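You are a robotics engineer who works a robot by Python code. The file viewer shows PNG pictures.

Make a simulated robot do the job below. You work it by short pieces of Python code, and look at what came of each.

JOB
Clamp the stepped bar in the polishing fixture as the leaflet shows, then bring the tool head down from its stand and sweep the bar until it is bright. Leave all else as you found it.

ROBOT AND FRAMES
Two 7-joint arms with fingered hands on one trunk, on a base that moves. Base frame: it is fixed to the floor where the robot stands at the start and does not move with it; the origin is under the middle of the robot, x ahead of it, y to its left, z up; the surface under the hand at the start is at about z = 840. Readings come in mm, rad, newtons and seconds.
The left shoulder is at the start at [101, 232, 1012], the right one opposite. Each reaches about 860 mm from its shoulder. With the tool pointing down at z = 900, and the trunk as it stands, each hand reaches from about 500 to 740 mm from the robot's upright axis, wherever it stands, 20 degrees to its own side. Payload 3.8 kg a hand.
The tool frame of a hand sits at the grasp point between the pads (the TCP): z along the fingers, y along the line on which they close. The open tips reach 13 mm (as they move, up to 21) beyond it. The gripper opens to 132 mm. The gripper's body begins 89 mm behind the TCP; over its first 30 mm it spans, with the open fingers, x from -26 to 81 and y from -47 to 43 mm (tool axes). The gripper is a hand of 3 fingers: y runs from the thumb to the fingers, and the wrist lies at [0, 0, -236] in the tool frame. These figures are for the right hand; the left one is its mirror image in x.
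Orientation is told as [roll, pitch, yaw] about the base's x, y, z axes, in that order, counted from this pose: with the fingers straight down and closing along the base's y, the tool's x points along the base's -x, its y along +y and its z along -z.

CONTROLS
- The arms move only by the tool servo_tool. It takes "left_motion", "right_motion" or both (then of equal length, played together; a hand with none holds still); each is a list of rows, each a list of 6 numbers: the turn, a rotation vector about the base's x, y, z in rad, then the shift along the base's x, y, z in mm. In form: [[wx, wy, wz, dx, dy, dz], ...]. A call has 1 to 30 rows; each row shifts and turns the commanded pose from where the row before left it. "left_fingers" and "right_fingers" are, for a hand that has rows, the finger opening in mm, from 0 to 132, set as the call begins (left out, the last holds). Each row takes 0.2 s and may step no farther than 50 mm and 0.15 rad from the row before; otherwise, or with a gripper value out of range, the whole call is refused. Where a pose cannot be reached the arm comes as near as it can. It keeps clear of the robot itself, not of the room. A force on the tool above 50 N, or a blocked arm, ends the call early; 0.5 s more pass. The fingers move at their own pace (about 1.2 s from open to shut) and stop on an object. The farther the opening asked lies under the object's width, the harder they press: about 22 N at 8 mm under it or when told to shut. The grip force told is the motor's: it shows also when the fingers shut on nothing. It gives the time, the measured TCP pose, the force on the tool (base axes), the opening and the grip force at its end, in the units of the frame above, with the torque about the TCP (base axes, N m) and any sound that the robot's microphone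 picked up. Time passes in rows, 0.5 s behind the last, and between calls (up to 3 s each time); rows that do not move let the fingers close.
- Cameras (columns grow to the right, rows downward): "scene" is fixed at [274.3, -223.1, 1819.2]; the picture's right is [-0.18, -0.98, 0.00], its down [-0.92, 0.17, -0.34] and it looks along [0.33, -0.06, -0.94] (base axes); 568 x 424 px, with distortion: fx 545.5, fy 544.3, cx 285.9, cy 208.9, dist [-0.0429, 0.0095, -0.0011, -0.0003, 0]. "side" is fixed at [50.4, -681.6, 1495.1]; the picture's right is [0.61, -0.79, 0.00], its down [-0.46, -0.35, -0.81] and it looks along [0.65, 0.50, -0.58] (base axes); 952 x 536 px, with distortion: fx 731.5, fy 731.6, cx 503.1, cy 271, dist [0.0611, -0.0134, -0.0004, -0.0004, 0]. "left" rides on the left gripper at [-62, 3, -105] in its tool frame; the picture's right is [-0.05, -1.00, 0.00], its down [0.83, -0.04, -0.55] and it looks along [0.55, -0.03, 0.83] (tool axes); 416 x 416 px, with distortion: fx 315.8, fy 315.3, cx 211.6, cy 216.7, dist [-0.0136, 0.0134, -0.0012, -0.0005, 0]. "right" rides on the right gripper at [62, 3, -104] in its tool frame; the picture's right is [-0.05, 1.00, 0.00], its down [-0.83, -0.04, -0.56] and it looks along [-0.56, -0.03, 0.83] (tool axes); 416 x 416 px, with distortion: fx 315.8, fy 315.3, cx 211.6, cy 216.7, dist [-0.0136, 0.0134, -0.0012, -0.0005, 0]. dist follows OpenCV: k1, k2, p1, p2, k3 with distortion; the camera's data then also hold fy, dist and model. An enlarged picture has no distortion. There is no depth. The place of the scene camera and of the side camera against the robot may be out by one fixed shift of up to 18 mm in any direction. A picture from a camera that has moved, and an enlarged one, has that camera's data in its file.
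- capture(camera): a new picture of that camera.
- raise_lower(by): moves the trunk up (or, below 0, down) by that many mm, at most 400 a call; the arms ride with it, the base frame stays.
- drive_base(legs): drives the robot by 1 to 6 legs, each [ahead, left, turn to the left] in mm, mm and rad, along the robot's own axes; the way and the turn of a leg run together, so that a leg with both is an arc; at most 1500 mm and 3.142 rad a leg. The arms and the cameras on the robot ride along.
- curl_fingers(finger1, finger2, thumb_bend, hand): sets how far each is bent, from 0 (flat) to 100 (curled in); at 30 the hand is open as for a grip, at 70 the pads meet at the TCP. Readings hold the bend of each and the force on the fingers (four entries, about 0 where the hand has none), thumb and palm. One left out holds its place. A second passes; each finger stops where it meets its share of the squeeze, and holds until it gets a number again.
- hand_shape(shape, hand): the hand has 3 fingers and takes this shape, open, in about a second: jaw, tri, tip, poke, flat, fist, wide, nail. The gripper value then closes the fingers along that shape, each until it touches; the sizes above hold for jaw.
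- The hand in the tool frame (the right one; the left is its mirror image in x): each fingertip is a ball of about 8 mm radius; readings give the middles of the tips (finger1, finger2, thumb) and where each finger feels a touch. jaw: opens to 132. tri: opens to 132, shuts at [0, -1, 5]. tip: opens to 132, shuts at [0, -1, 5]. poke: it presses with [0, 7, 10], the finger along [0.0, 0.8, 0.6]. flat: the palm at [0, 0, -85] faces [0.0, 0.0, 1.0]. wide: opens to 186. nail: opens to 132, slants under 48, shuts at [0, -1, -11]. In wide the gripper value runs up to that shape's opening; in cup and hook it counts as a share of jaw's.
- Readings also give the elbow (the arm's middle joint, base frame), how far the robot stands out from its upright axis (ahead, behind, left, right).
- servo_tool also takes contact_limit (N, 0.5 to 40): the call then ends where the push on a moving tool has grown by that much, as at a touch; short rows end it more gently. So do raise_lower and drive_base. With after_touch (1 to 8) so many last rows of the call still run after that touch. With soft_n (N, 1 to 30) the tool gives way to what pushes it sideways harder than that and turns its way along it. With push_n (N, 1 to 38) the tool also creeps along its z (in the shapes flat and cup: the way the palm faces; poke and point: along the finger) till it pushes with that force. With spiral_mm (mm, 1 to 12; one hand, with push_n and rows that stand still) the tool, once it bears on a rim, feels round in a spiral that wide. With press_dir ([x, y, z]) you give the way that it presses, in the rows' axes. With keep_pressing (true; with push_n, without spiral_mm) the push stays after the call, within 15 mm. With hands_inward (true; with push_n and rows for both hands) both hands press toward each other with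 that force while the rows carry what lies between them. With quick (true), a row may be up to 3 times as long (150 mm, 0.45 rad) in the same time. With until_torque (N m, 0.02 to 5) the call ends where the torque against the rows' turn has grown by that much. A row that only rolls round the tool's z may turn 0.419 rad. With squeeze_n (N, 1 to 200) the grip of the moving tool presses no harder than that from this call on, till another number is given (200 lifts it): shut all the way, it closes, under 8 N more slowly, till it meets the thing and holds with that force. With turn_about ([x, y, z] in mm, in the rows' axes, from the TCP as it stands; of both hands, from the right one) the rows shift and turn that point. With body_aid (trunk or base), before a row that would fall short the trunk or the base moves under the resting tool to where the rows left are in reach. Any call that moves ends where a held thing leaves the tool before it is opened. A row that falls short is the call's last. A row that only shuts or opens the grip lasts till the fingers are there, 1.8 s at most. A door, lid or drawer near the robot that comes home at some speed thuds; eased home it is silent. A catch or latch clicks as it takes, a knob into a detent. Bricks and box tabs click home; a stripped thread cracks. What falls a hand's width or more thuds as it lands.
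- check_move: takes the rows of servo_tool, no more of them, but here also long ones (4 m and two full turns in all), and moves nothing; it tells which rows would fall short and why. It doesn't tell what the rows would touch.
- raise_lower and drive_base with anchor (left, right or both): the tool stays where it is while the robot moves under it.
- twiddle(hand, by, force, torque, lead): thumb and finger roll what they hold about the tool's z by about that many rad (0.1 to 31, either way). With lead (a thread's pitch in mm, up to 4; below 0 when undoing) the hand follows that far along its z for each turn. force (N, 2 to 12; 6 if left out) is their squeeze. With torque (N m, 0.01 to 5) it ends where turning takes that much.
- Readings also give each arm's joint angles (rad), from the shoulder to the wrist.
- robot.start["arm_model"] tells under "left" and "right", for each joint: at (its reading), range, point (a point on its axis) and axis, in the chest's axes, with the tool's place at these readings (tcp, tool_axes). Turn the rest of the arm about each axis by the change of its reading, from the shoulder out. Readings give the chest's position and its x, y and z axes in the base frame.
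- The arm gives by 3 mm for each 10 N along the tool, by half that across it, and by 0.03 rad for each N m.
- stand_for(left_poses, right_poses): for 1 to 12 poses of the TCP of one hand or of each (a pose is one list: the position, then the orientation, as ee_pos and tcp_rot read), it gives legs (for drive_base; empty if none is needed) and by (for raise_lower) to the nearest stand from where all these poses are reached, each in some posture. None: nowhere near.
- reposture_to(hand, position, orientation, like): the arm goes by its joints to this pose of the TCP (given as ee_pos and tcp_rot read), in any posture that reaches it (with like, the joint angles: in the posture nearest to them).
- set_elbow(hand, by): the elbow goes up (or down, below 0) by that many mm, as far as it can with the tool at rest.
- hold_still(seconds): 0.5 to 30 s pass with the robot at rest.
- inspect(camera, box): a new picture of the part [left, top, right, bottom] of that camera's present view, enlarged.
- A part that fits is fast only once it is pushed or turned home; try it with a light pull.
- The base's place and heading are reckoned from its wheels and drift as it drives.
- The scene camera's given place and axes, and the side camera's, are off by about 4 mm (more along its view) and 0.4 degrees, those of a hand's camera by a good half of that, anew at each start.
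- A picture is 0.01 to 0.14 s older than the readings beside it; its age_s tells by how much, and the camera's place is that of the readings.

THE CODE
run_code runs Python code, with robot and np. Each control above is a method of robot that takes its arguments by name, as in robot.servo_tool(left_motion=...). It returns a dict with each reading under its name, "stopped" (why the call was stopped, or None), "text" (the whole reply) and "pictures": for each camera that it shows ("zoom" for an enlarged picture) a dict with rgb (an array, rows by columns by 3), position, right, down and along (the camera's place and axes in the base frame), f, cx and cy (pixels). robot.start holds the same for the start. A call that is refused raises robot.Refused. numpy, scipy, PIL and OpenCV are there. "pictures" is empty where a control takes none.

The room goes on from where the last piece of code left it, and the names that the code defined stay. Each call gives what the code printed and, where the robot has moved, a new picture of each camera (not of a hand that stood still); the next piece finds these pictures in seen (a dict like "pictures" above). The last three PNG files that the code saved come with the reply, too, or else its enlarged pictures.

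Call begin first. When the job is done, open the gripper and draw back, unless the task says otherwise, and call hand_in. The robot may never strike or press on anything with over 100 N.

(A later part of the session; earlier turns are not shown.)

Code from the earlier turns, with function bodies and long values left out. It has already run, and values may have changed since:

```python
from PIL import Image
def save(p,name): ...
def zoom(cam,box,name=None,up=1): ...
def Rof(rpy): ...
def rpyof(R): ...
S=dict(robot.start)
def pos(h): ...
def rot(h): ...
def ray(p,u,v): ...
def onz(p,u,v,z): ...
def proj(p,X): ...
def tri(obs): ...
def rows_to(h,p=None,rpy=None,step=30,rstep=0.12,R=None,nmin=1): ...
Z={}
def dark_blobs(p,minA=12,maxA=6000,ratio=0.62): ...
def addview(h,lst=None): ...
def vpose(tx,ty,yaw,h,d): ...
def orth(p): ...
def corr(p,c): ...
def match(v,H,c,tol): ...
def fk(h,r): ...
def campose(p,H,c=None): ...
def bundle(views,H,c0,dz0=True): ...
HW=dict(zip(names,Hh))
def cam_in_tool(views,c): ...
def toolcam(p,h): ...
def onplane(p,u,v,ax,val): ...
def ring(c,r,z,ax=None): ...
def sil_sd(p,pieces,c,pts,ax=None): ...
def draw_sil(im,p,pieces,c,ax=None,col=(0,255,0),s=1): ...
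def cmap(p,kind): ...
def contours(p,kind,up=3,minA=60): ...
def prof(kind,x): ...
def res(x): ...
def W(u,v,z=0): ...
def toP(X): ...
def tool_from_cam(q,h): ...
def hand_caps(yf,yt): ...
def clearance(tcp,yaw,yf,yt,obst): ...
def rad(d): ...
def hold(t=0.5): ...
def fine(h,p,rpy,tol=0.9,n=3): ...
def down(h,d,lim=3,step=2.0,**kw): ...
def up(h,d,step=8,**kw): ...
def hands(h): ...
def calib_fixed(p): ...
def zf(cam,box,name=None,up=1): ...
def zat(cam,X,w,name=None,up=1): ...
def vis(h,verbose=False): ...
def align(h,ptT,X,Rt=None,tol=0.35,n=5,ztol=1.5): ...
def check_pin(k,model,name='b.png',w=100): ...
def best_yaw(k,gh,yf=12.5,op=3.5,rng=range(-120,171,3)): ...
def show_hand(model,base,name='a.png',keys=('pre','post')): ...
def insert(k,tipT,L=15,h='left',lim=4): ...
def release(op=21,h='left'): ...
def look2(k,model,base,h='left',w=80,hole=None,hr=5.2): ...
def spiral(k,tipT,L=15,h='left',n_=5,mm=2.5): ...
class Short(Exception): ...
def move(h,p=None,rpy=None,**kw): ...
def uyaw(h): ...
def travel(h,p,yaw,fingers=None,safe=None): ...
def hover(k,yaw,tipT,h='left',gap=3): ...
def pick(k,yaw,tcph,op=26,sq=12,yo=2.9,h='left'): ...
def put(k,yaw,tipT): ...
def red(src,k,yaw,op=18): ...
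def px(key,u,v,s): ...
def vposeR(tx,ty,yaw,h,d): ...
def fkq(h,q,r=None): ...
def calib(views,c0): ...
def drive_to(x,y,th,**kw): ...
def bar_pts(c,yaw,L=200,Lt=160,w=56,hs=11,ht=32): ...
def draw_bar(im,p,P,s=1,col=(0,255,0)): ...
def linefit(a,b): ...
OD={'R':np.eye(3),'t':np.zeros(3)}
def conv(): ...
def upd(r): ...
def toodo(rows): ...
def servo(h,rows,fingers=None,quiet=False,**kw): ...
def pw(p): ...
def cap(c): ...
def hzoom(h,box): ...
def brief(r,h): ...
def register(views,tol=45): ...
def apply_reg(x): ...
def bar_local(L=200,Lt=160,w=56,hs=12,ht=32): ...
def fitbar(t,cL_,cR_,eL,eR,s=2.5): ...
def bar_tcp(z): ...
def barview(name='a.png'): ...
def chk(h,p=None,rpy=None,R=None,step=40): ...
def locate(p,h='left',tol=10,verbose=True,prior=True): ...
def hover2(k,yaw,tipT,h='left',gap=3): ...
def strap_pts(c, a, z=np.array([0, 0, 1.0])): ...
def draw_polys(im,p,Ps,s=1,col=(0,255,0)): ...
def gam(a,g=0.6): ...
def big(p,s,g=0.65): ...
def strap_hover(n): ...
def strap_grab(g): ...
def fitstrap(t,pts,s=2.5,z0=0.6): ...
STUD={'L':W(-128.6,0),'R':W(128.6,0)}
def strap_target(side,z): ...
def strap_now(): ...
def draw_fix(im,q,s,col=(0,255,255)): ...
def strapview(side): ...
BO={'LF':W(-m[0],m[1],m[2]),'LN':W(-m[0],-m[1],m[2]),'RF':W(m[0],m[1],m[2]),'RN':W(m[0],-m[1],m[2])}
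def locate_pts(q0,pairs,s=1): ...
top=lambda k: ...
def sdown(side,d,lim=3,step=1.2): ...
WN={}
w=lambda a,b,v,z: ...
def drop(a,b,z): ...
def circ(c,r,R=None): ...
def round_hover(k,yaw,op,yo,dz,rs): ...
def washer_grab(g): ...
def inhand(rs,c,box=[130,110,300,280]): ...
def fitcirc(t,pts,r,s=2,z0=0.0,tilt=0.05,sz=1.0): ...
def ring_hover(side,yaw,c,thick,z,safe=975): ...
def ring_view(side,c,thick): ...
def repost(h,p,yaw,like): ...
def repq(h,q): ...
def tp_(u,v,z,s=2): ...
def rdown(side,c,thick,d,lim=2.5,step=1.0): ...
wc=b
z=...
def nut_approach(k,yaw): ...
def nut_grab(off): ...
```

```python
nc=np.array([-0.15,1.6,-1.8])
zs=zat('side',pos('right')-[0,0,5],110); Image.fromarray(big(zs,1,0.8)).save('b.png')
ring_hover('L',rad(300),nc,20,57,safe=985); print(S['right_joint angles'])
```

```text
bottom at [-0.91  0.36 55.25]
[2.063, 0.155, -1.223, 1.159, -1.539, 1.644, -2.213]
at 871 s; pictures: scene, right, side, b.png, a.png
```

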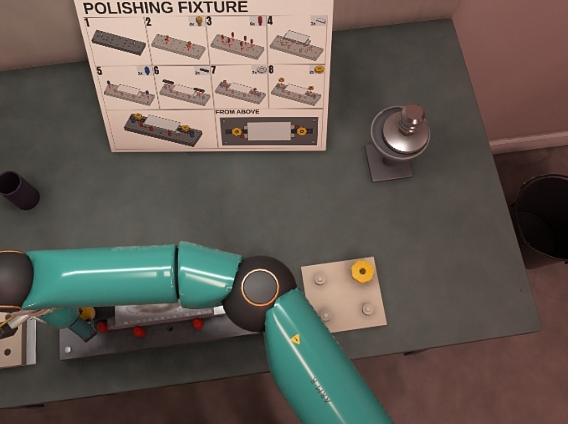

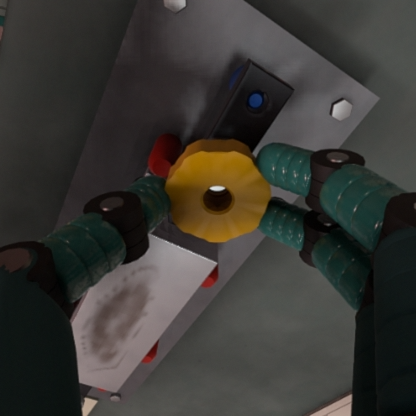

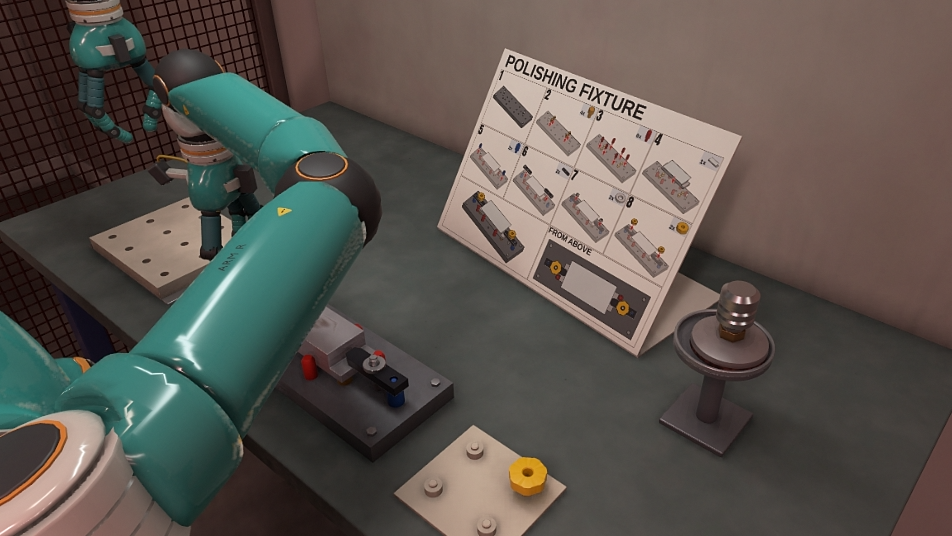

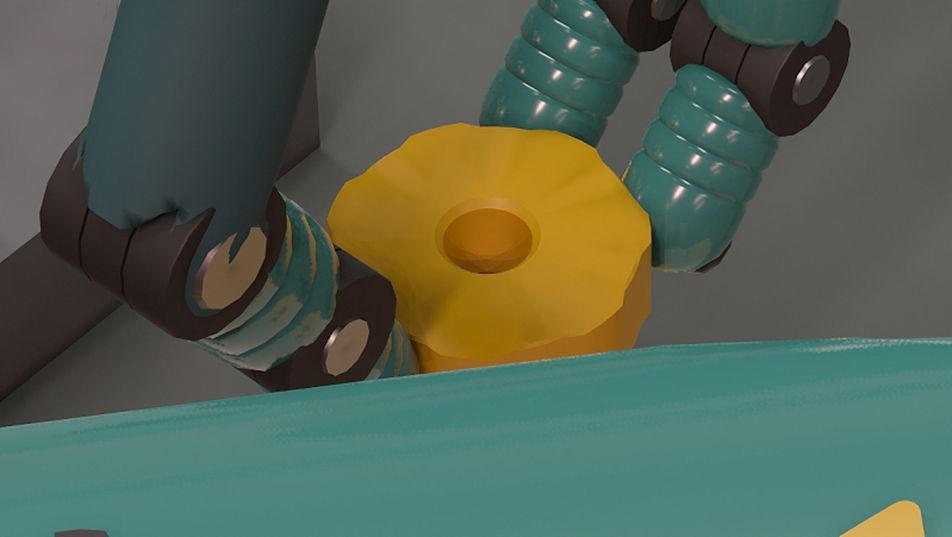

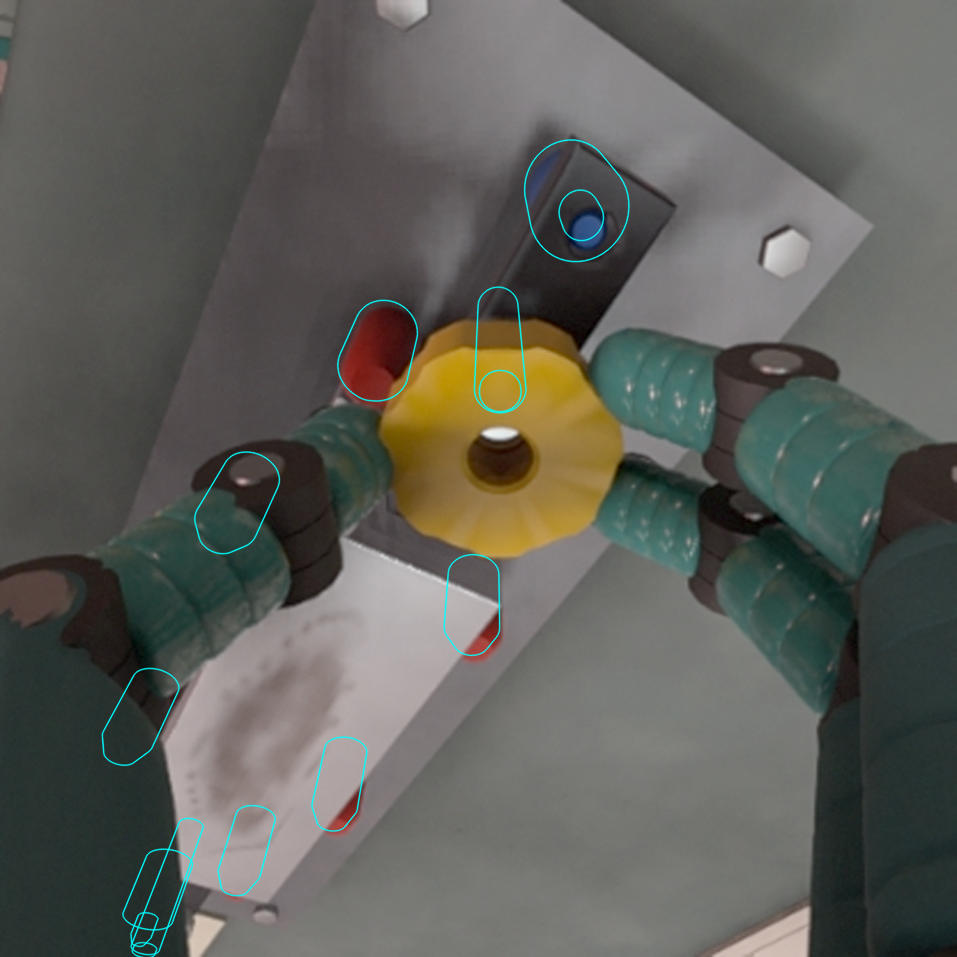

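```python
def nut_err(side,pairs):
    q=locate_pts(Z['q'],pairs,2.3); tp,tR=tool_from_cam(q,'right'); e=STUD[side]-(tp+tR@nc); print('err',e,'tilt',rpyof(tR)*57.3); return e
e=nut_err('L',[(BO['LF'],(785,251)),(HW['BL']+[0,0,34],(587,230)),(BO['RF'],(265,914)),(BO['LN'],(401,3))])
servo('right',[[0,0,0,e[0],e[1],-1],[0]*6,[0]*6],quiet=True)
r,z=rdown('L',nc,20,14,lim=2.5,step=0.7); hold(); print('top at',z[2]+20)
inhand([20,6.4],nc,box=[120,100,320,300])
```

```text
res [-0.9  1.2 -0.2  0.7  1.   0.1  0.5 -1.7] shift [-1.7   1.18  2.25]
err [  1.46  -1.09 -77.24] tilt [  0.14   0.21 -60.  ]
[right] t=875.4 pos=[463.1  78.7 931.9] rot=[  0.1   0.1 -59.8] F=[0.4, -1.8, 0.1] T=[-0.02, -0.01, 0.0] gap=31.5 gf=13.6 | right_touch: [[8.4, 18.9, 5.4], [-8.1, 18.6, 5.3], [0.2, -17.9, 4.4]] / stopped in row 17 (right hand): the force on the tool changed by as much as was asked; the commanded pose now lies on the row's line, as far along as the tool got
bottom at [ 1.39  0.4  47.05]
top at 67.05267200559592
at 876 s; pictures: scene, right, side, a.png
```

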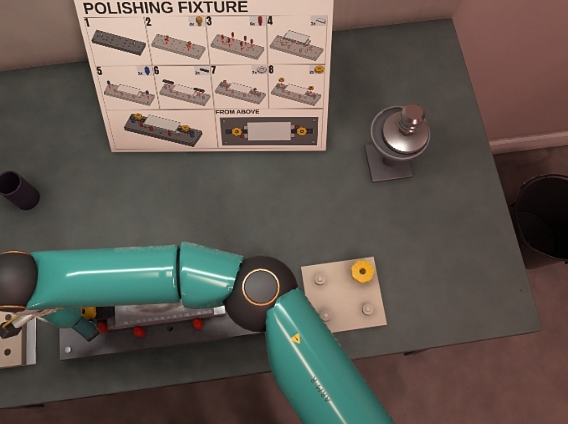

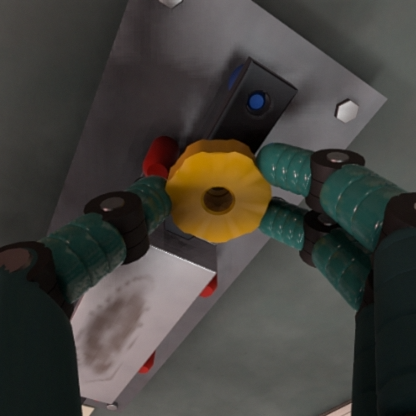

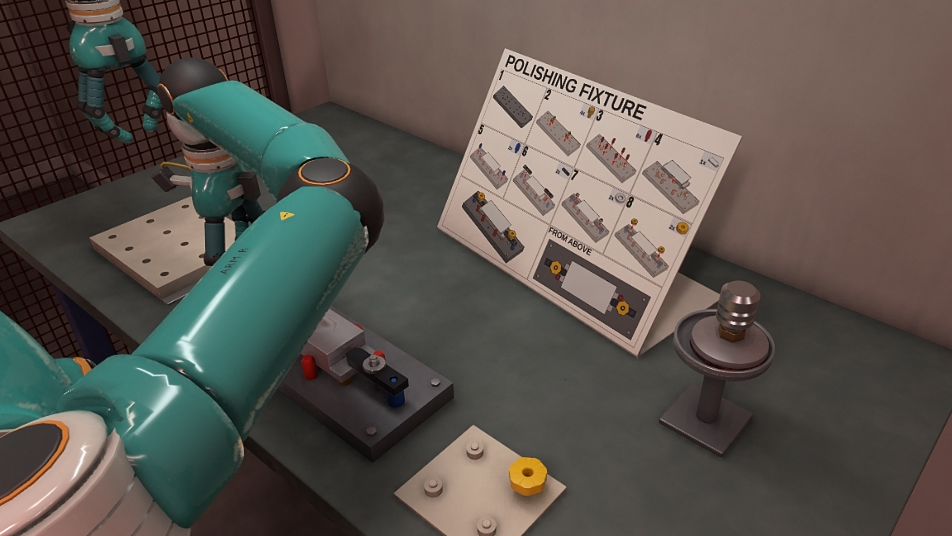

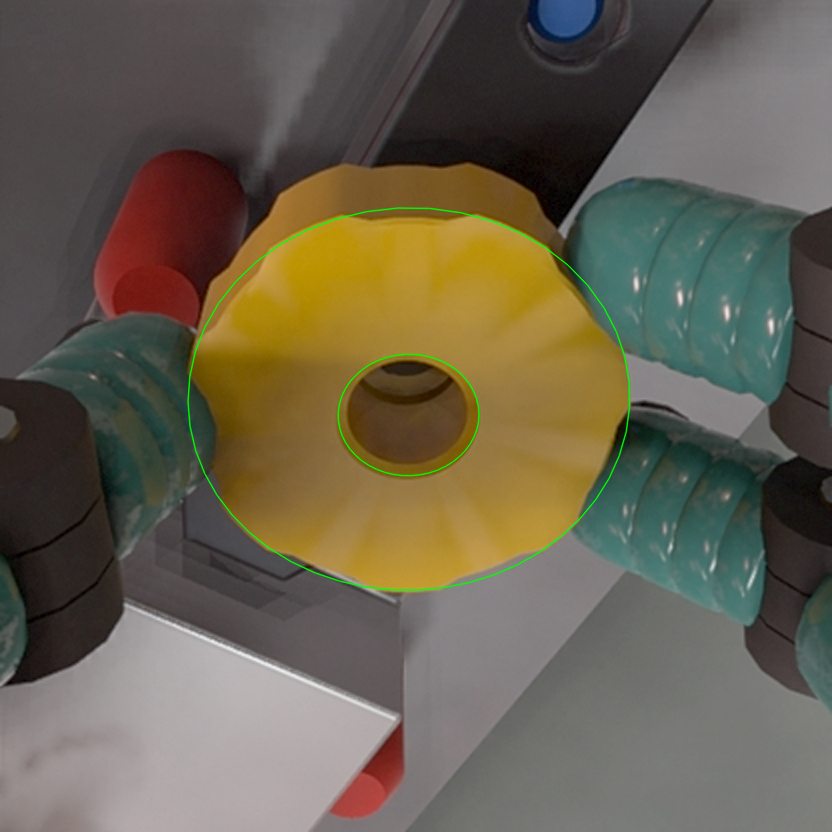

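```python
ring_view('L',nc,20)
zs=zat('scene',STUD['L']+[0,0,60],95); im=big(zs,1.7); draw_polys(im,zs,[circ(STUD['L']+[0,0,67],6.4),circ(STUD['L']+[0,0,67],20)],1.7); Image.fromarray(im).save('b.png')
```

```text
bottom at [ 1.39  0.4  47.05]
at 876 s; pictures: a.png, b.png
```

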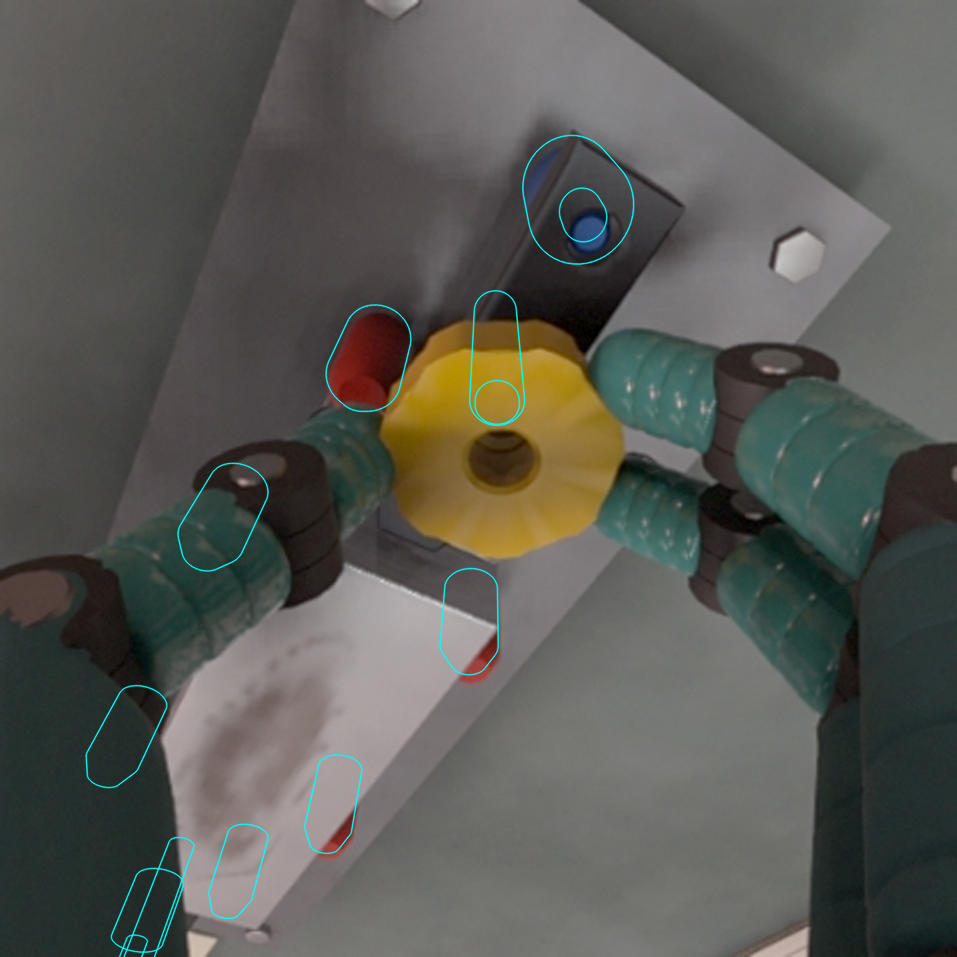

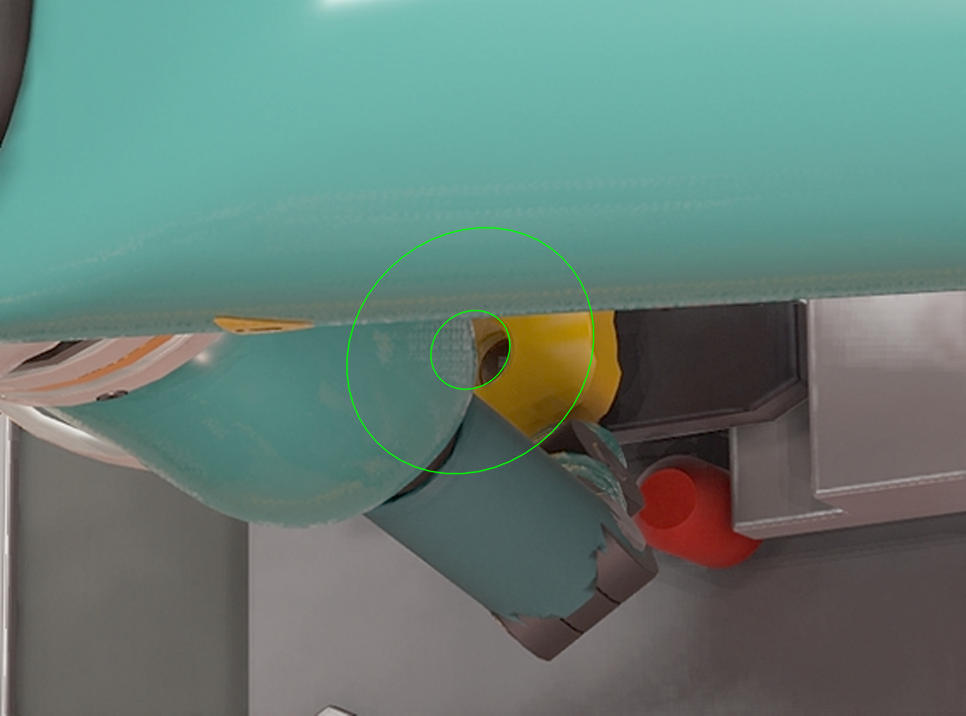

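```python
def turn(ang,push=3,step=0.14,tq=0.35,h='right',c=None,**kw):
    c=nc if c is None else c
    n=int(np.ceil(abs(ang)/step)); ta=OD['R'].T@Rof(rot(h))@np.r_[c[:2],0]
    a=dict(turn_about=list(map(float,ta)),until_torque=tq)
    if push: a['push_n']=push
    r=servo(h,[[0,0,ang/n,0,0,0]]*n,quiet=True,**a,**kw)
    X=pos(h)+Rof(rot(h))@c
    print(f"yaw {np.degrees(uyaw(h)):.0f} top {toP(X)} F {r[h+'_ft_force']} T {r[h+'_wrist_torque']} gap {r[h+'_finger_gap']} gf {r[h+'_grasp_force']} j7 {r[h+'_joint angles'][6]}")
    return r
for i in range(3):
    r=turn(-1.6)
    if r.get('stopped'): break
inhand([20,6.4],nc,box=[120,100,320,300])
```

```text
yaw 208 top [-127.07    0.55   64.25] F [-2.1, 0.1, 3.2] T [-0.01, -0.01, 0.04] gap 31.1 gf 14.0 j7 -0.618
yaw 116 top [-127.72    0.8    65.45] F [-2.7, -0.4, 2.8] T [0.0, 0.04, 0.02] gap 31.2 gf 14.1 j7 0.979
yaw 25 top [-127.36    1.71   63.85] F [-3.1, -0.5, 3.1] T [0.05, 0.05, 0.03] gap 30.7 gf 14.3 j7 2.576
at 884 s; pictures: scene, right, side, a.png
```

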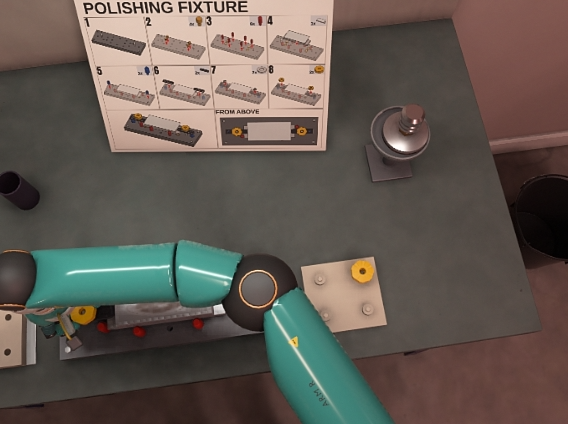

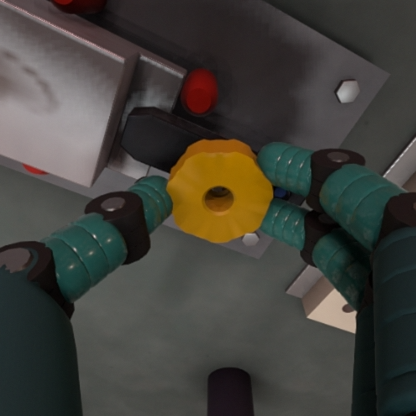

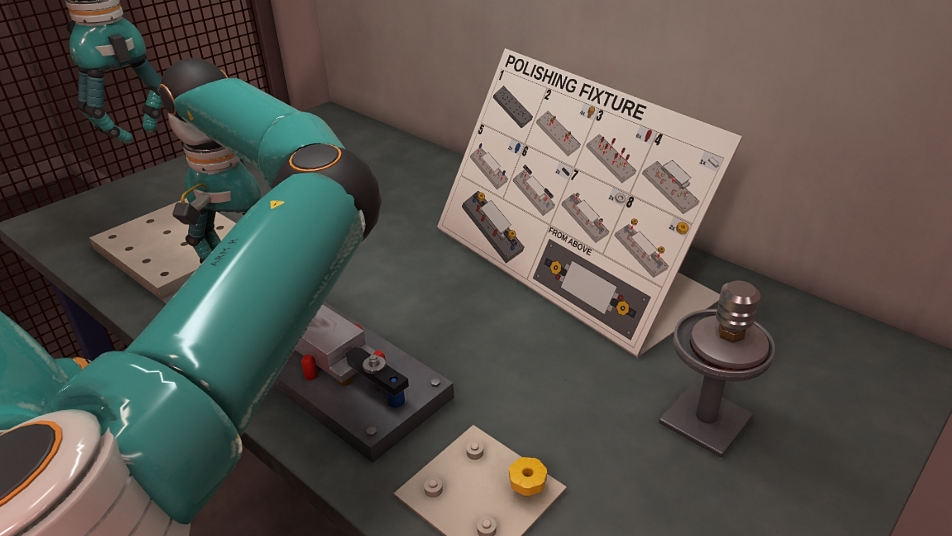

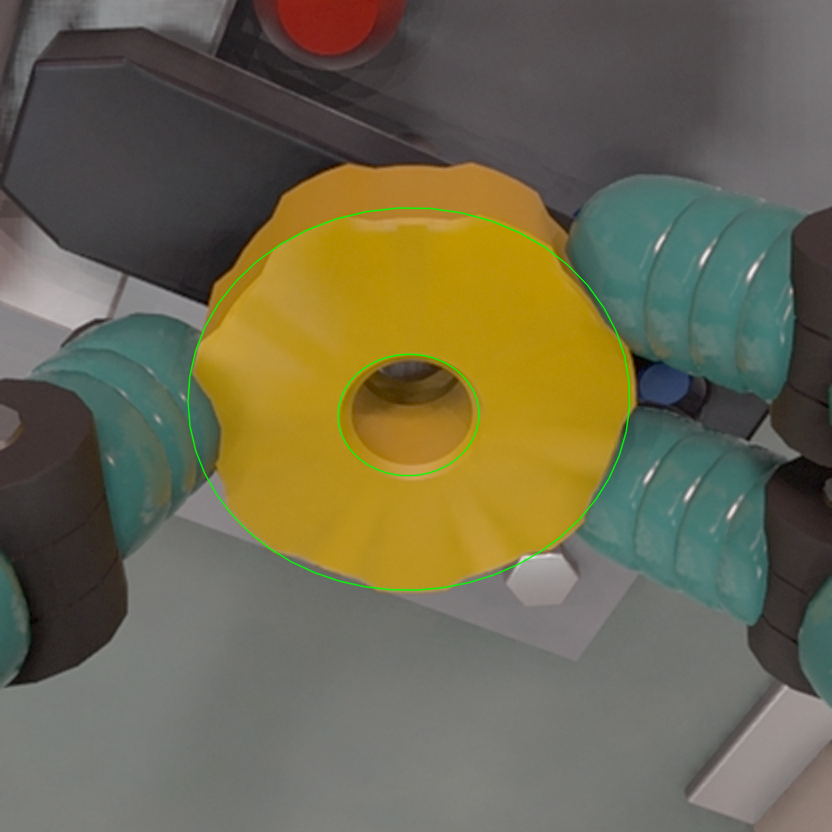

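```python
for i in range(3):
    r=servo('right',[[0,0,0,-0.2,0,1.0]]+[[0]*6]*3,quiet=True); print(r['right_mean force'],toP(pos('right')+Rof(rot('right'))@nc))
    if r['right_mean force'][2]<-3: break
```

```text
[-2.69, -0.02, 0.55] [-127.36    1.81   64.05]
[-1.07, -0.12, -1.96] [-127.36    1.71   64.35]
[-0.09, 2.37, -3.01] [-128.2     0.76   64.75]
at 887 s; pictures: scene, side
```

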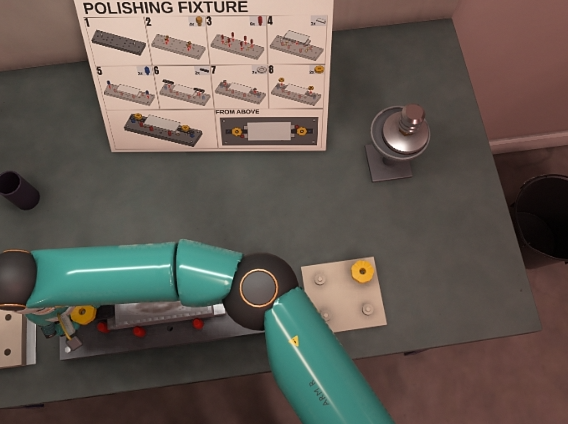

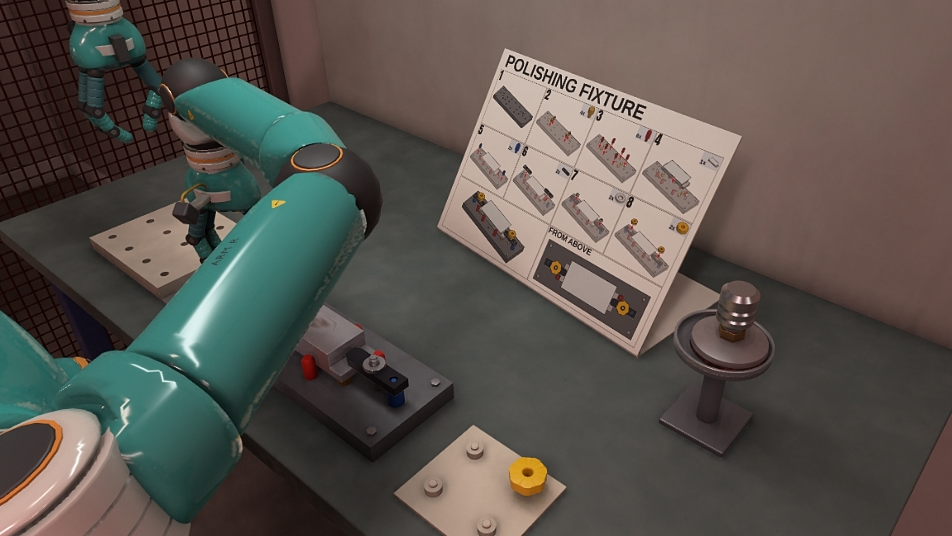

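```python
def regrip(side,back,h='right',sq=14,dz=0.0):
    servo(h,[[0]*6]*2,fingers=46,quiet=True)
    ta=OD['R'].T@Rof(rot(h))@np.r_[nc[:2],0]
    n=int(np.ceil(abs(back)/0.28))
    servo(h,[[0,0,back/n,0,0,dz/n]]*n+[[0]*6]*2,quiet=True,turn_about=list(map(float,ta)))
    servo(h,[[0]*6],fingers=0,squeeze_n=sq,quiet=True); r=servo(h,[[0]*6]*4,quiet=True)
    X=pos(h)+Rof(rot(h))@nc; print(' regrip yaw',round(np.degrees(uyaw(h))),toP(X),r[h+'_mean force'],r[h+'_finger_gap'],r[h+'_grasp_force'],r.get(h+'_touch'))
def screw(side,strokes,tq=0.25):
    for i in range(strokes):
        regrip(side,rad(270))
        for j in range(2):
            r=turn(-rad(135),push=2,tq=tq,step=0.13)
            if r.get('stopped'): return True
    return False
servo('right',[[0,0,0,0,0,-1.0],[0]*6],quiet=True)
done=screw('L',2); print(done)
inhand([20,6.4],nc,box=[120,100,320,300])
```

```text
regrip yaw 294 [-127.76    0.34   65.64] [-0.25, 0.11, -0.17] 32.1 13.9 [[10.0, 18.1, 5.2], [-11.0, 18.7, 4.3], [-0.6, -17.6, 3.9]]
yaw 160 top [-127.99    1.77   65.14] F [1.0, -0.4, 2.2] T [0.0, -0.05, 0.04] gap 32.1 gf 14.4 j7 0.23
yaw 24 top [-128.83    0.94   63.14] F [1.0, 0.0, 0.0] T [-0.01, -0.01, 0.04] gap 32.1 gf 14.2 j7 2.587
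 regrip yaw 294 [-128.01   -0.29   63.05] [0.79, 0.15, -0.06] 32.5 9.7 [[8.2, 19.3, 4.9], [-8.0, 18.7, 5.4], [-0.1, -16.8, 3.9]]
yaw 159 top [-127.92    0.56   63.34] F [1.3, 0.0, 2.8] T [-0.05, -0.01, 0.03] gap 31.4 gf 13.0 j7 0.234
yaw 24 top [-128.36    0.05   61.25] F [0.3, -0.8, 2.5] T [-0.01, 0.03, 0.05] gap 31.9 gf 10.8 j7 2.581
False
at 919 s; pictures: scene, right, side, a.png
```

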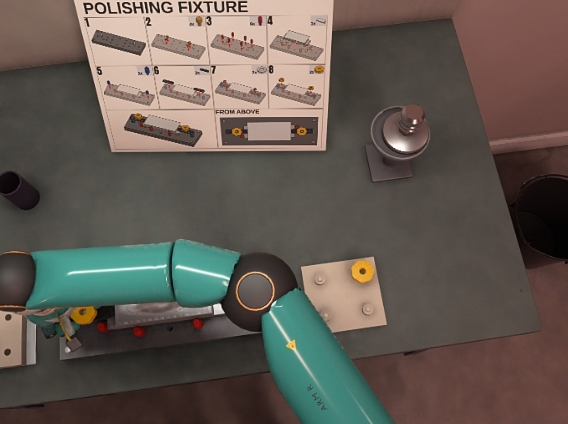

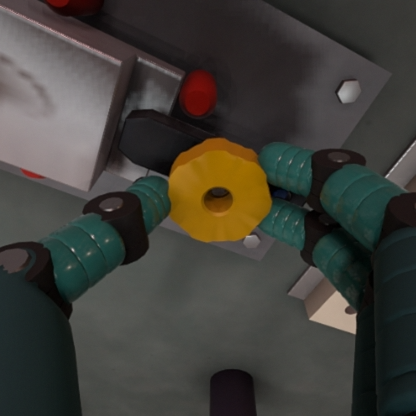

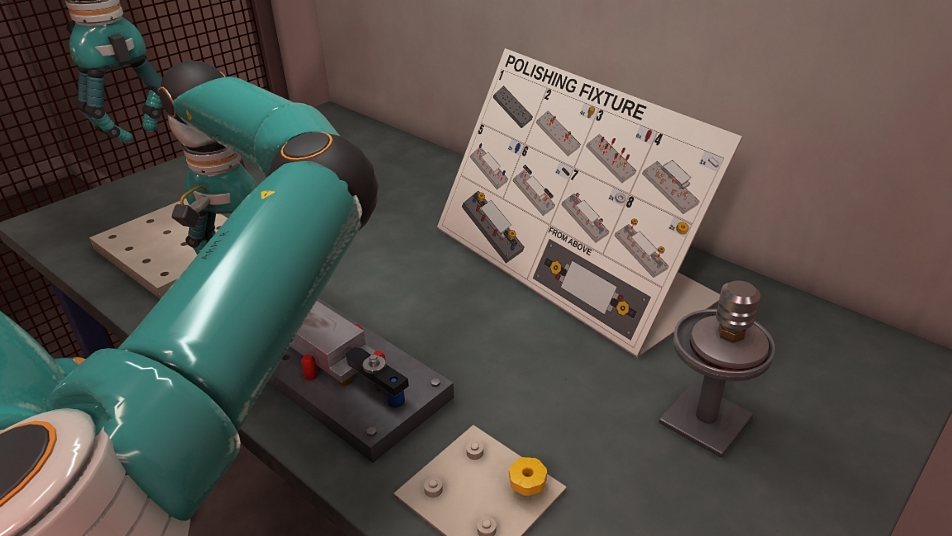

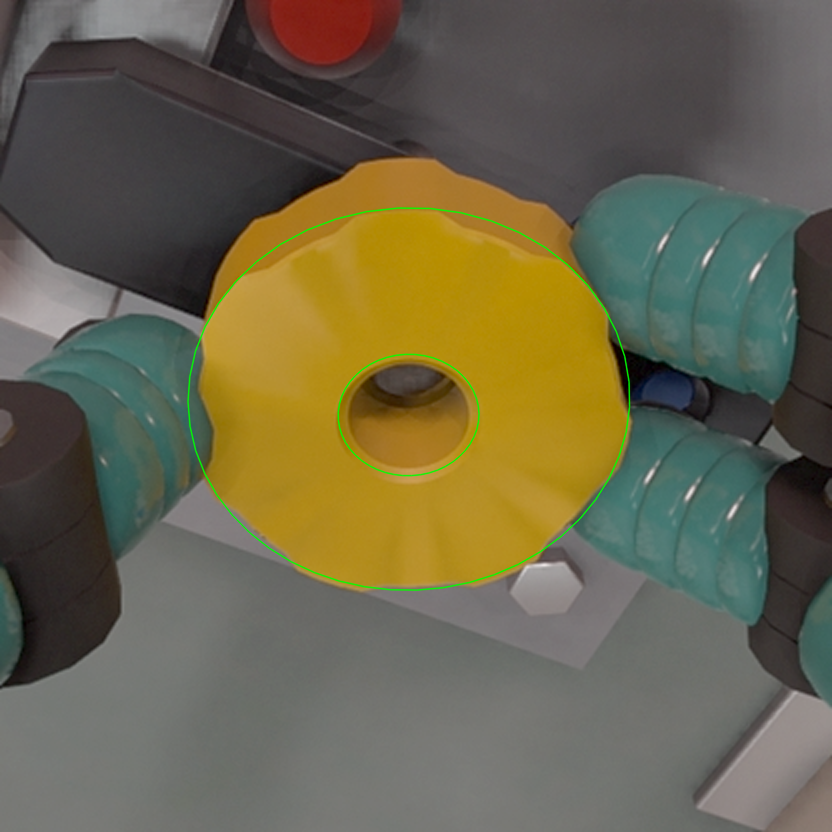

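```python
done=screw('L',3); print(done)
inhand([20,6.4],nc,box=[120,100,320,300])
```

```text
regrip yaw 294 [-127.87    0.63   61.04] [0.6, 0.71, -0.05] 32.4 13.8 [[9.1, 17.8, 4.7], [-9.7, 18.9, 4.9], [-2.5, -17.5, 3.8]]
yaw 159 top [-126.8     1.73   60.65] F [3.3, -0.9, 0.2] T [-0.02, -0.01, 0.02] gap 32.4 gf 14.2 j7 0.237
yaw 24 top [-126.39    0.49   60.04] F [1.0, 0.1, 2.3] T [0.01, 0.04, 0.02] gap 32.6 gf 14.2 j7 2.594
 regrip yaw 294 [-128.47    0.49   58.85] [0.1, -0.48, 0.05] 32.9 14.0 [[7.9, 19.3, 5.2], [-9.0, 18.5, 4.6], [1.4, -18.1, 3.9]]
yaw 159 top [-126.34    2.26   57.75] F [3.1, -0.1, 1.2] T [0.0, -0.02, 0.02] gap 32.5 gf 14.0 j7 0.239
yaw 24 top [-128.19    0.29   57.14] F [-1.2, -3.2, 1.2] T [0.0, 0.03, 0.03] gap 32.2 gf 13.8 j7 2.588
 regrip yaw 294 [-128.32    0.     55.75] [-0.61, 0.24, 0.15] 31.0 14.2 [[8.8, 18.1, 4.9], [-9.9, 18.1, 4.9], [-1.0, -17.8, 4.4]]
yaw 159 top [-127.18    2.91   54.95] F [3.8, -1.2, 0.9] T [0.02, -0.03, 0.25] gap 32.1 gf 13.9 j7 0.237
[right] t=968.1 pos=[466.6  77.9 919.4] rot=[ 0.   0.5 89.1] F=[2.0, -0.5, 0.7] T=[-0.02, 0.02, 0.21] gap=31.3 gf=13.9 | right_touch: [[8.3, 18.0, 5.5], [-8.3, 19.9, 5.0], [-0.1, -16.5, 3.7]] / stopped in row 11 (right hand): the torque grew by the amount asked; the commanded pose is now the measured one
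yaw 89 top [-125.99    0.92   54.55] F [2.0, -0.5, 0.7] T [-0.02, 0.02, 0.21] gap 31.3 gf 13.9 j7 1.452
True
at 968 s; pictures: scene, right, side, a.png
```

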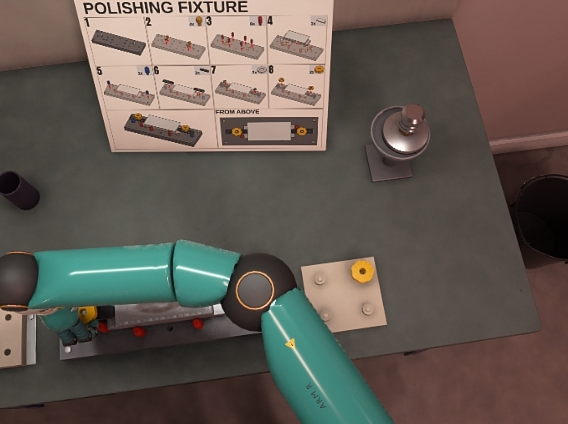

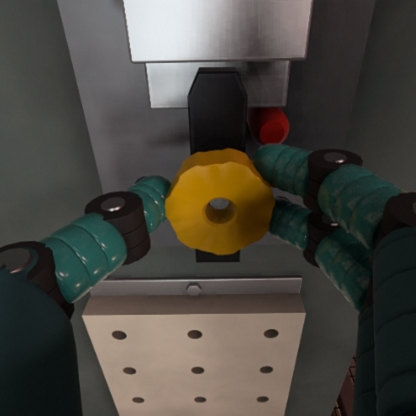

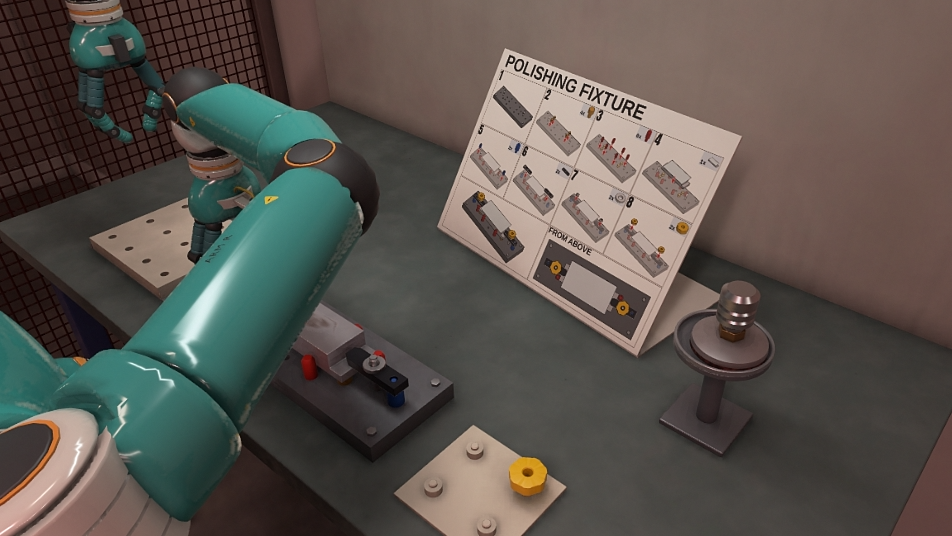

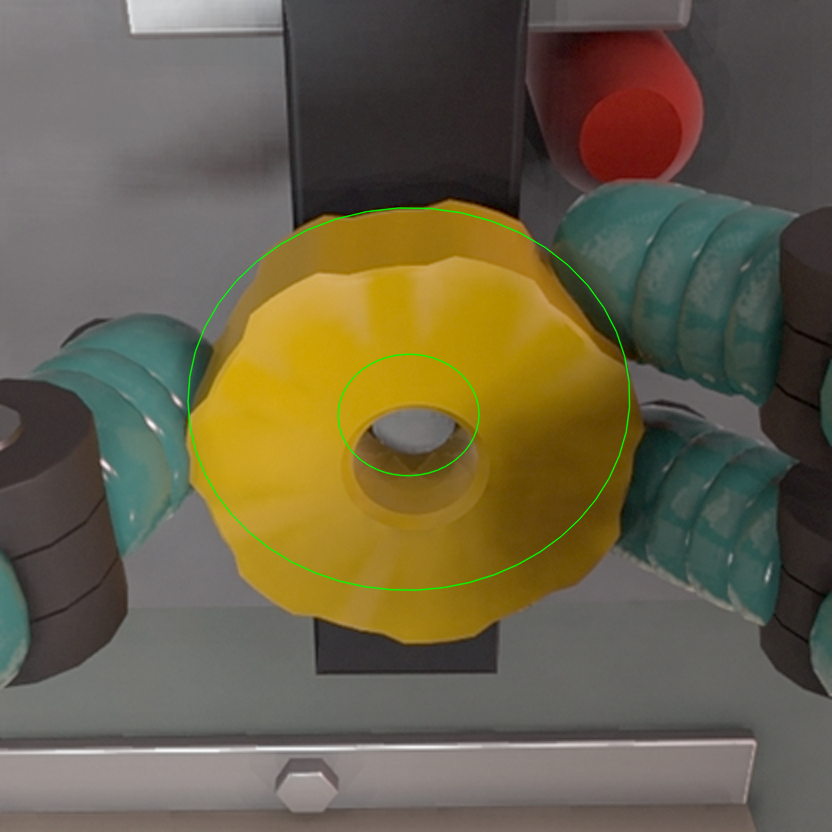

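```python
print(pos('right'), uyaw('right'))
```

```text
[466.56  77.93 919.4 ] 1.5544475479664512
at 968 s; pictures: none, as the robot has not moved
```

```python
h='right'
servo(h,[[0]*6]*3,fingers=48,quiet=True)
servo(h,[[0,0,0,0,0,2]]*2+[[0]*6]*2)
ta=OD['R'].T@Rof(rot(h))@np.r_[nc[:2],0]
servo(h,[[0,0,0.25,0,0,0]]*8+[[0]*6]*2,turn_about=list(map(float,ta)))
print(pos(h),np.degrees(uyaw(h)), toP(pos(h)+Rof(rot(h))@nc))
inhand([20,6.4],nc,box=[120,100,320,300])
zat('side',STUD['L'],90,'b.png') if False else None
```

```text
[right] t=970.6 pos=[466.4  77.9 923.2] rot=[ 0.1  0.3 88.4] F=[-0.2, 0.2, -0.3] T=[0.02, -0.02, 0.01] gap=47.9 gf=0.0 | right_mean force: [-0.1, 0.12, -0.05]
[right] t=972.7 pos=[464.5  80.3 920.8] rot=[   0.     0.3 -156.9] F=[0.2, 0.3, 0.3] T=[0.01, -0.01, 0.0] gap=47.9 gf=0.1 | right_mean force: [0.45, 0.3, -0.35]
[464.53  80.31 920.8 ] 203.09250252327485 [-126.65    0.93   55.95]
at 973 s; pictures: scene, right, side, a.png
```

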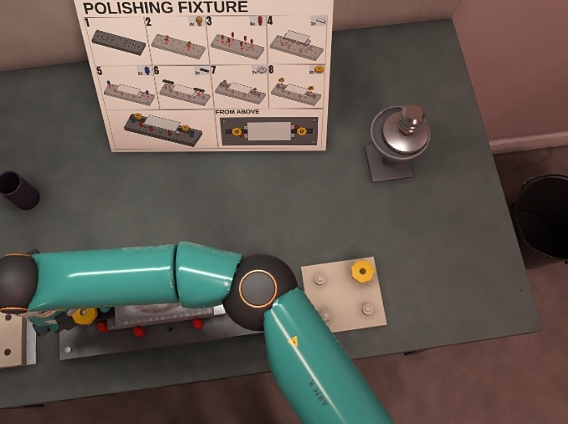

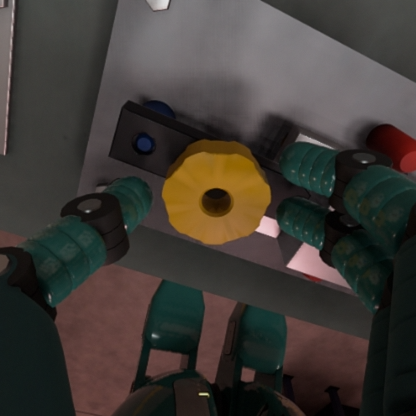

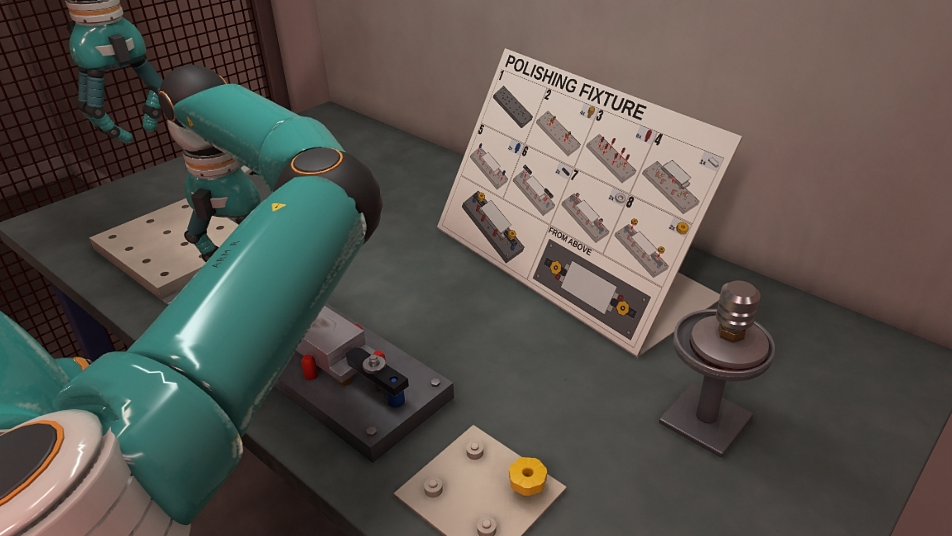

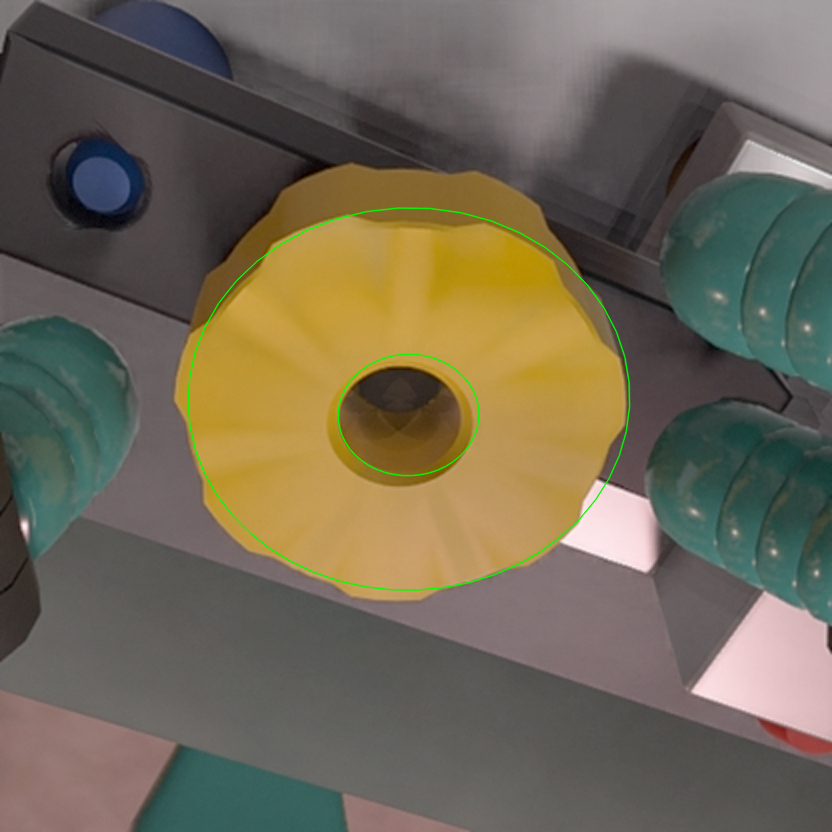

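```python
dd=Rof(rot(h))@np.r_[-0.3,-0.8,0]
servo(h,[[0,0,0,dd[0],dd[1],1.5],[0]*6,[0]*6],quiet=True)
servo(h,[[0]*6],fingers=0,squeeze_n=200,quiet=True); r=servo(h,[[0]*6]*5)
print(r.get('right_touch'))
for i in range(4):
    r=turn(-0.08,push=0,step=0.04,tq=0.5)
    r=servo(h,[[0]*6]*3,quiet=True); print('   ',r['right_wrist_torque'],r['right_mean force'],r.get('sound'), np.degrees(uyaw(h)))
    if abs(r['right_wrist_torque'][2])>0.6: break
inhand([20,6.4],nc,box=[120,100,320,300])
print(r['text'])
```

```text
[right] t=976.1 pos=[464.   80.6 922.8] rot=[   0.1    0.3 -157.1] F=[-1.6, 1.8, -0.4] T=[-0.05, -0.04, 0.0] gap=32.1 gf=22.0 | right_mean force: [-0.72, 2.12, -0.16] / right_touch: [[8.9, 18.8, 4.2], [-8.9, 18.0, 4.8], [0.5, -17.9, 4.3]]
[[8.9, 18.8, 4.2], [-8.9, 18.0, 4.8], [0.5, -17.9, 4.3]]
yaw 199 top [-127.19    0.41   58.35] F [-2.0, 1.1, 0.0] T [-0.07, 0.0, 0.3] gap 31.8 gf 21.8 j7 -0.461
    [-0.07, 0.01, 0.21] [-2.29, 0.86, 0.01] None 199.42557263443757
yaw 195 top [-127.18    0.79   58.54] F [-1.2, 1.9, -0.3] T [-0.02, -0.02, 0.43] gap 31.7 gf 22.2 j7 -0.382
    [-0.02, 0.02, 0.38] [-1.19, 2.94, 0.06] None 194.8992060529041
yaw 190 top [-126.88    0.97   58.75] F [0.4, 3.4, -1.0] T [-0.01, 0.02, 0.49] gap 31.7 gf 21.9 j7 -0.304
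    [0.04, 0.0, 0.45] [0.42, 3.15, 0.21] None 190.20095213283133
yaw 186 top [-126.78    1.05   58.65] F [1.5, 3.5, 0.2] T [0.03, -0.02, 0.6] gap 31.9 gf 21.8 j7 -0.227
    [0.02, -0.03, 0.48] [0.59, 2.39, 0.01] None 185.84647288983706
time: 981.7
left_ee_pos: [505.5, 317.6, 1039.1]
left_tcp_rot: [0.005, 0.004, 1.512]
left_ft_force: [0.2, 0.4, 0.0]
left_mean force: [-0.21, -0.02, -0.14]
left_wrist_torque: [0.02, 0.01, 0.02]
left_finger_gap: 22.6
left_grasp_force: 0.1
left_shape: tip
left_bend: [63.0, 63.0, 64.0]
left_finger forces: [0.1, 0.0, 0.1, 0.0, 0.0, 0.0]
left_fingertips: [[-12.0, 19.7, 5.0], [12.1, 20.3, 5.2], [-0.4, -20.6, 4.7]]
left_joint angles: [1.988, 1.653, -1.375, 1.604, -1.279, 1.719, 0.356]
left_elbow: [224.4, 412.8, 1223.7]
right_ee_pos: [468.3, 70.4, 923.3]
right_tcp_rot: [-0.003, 0.006, -3.051]
right_ft_force: [1.0, 2.5, -0.2]
right_mean force: [0.59, 2.39, 0.01]
right_wrist_torque: [0.02, -0.03, 0.48]
right_finger_gap: 31.9
right_grasp_force: 22.4
right_shape: tip
right_bend: [61.0, 61.0, 61.0]
right_finger forces: [15.0, 9.5, 0.0, 0.0, 22.7, 0.0]
right_fingertips: [[12.2, 23.4, 5.2], [-11.9, 22.8, 5.4], [0.2, -23.3, 3.5]]
right_touch: [[7.2, 18.1, 4.9], [-8.6, 18.2, 4.8], [0.4, -17.3, 4.6]]
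right_joint angles: [2.091, 0.166, -1.325, 1.162, -1.475, 1.559, -0.223]
right_elbow: [397.0, -225.2, 1159.3]
right joints allow a turn about the tool's z of: [3.142, -2.793]
trunk travel left (down, up): [-417.0, 65.0]
robot x, y, heading: [21.0, -103.1, 0.006]
stands out: [546.0, 280.0, 586.0, 313.0]
chest position: [51.2, -103.9, 1119.1]
chest axes: [[0.9311, 0.001, -0.3647], [-0.0012, 1.0, -0.0003], [0.3647, 0.0007, 0.9311]]
at 982 s; pictures: scene, right, side, a.png
```

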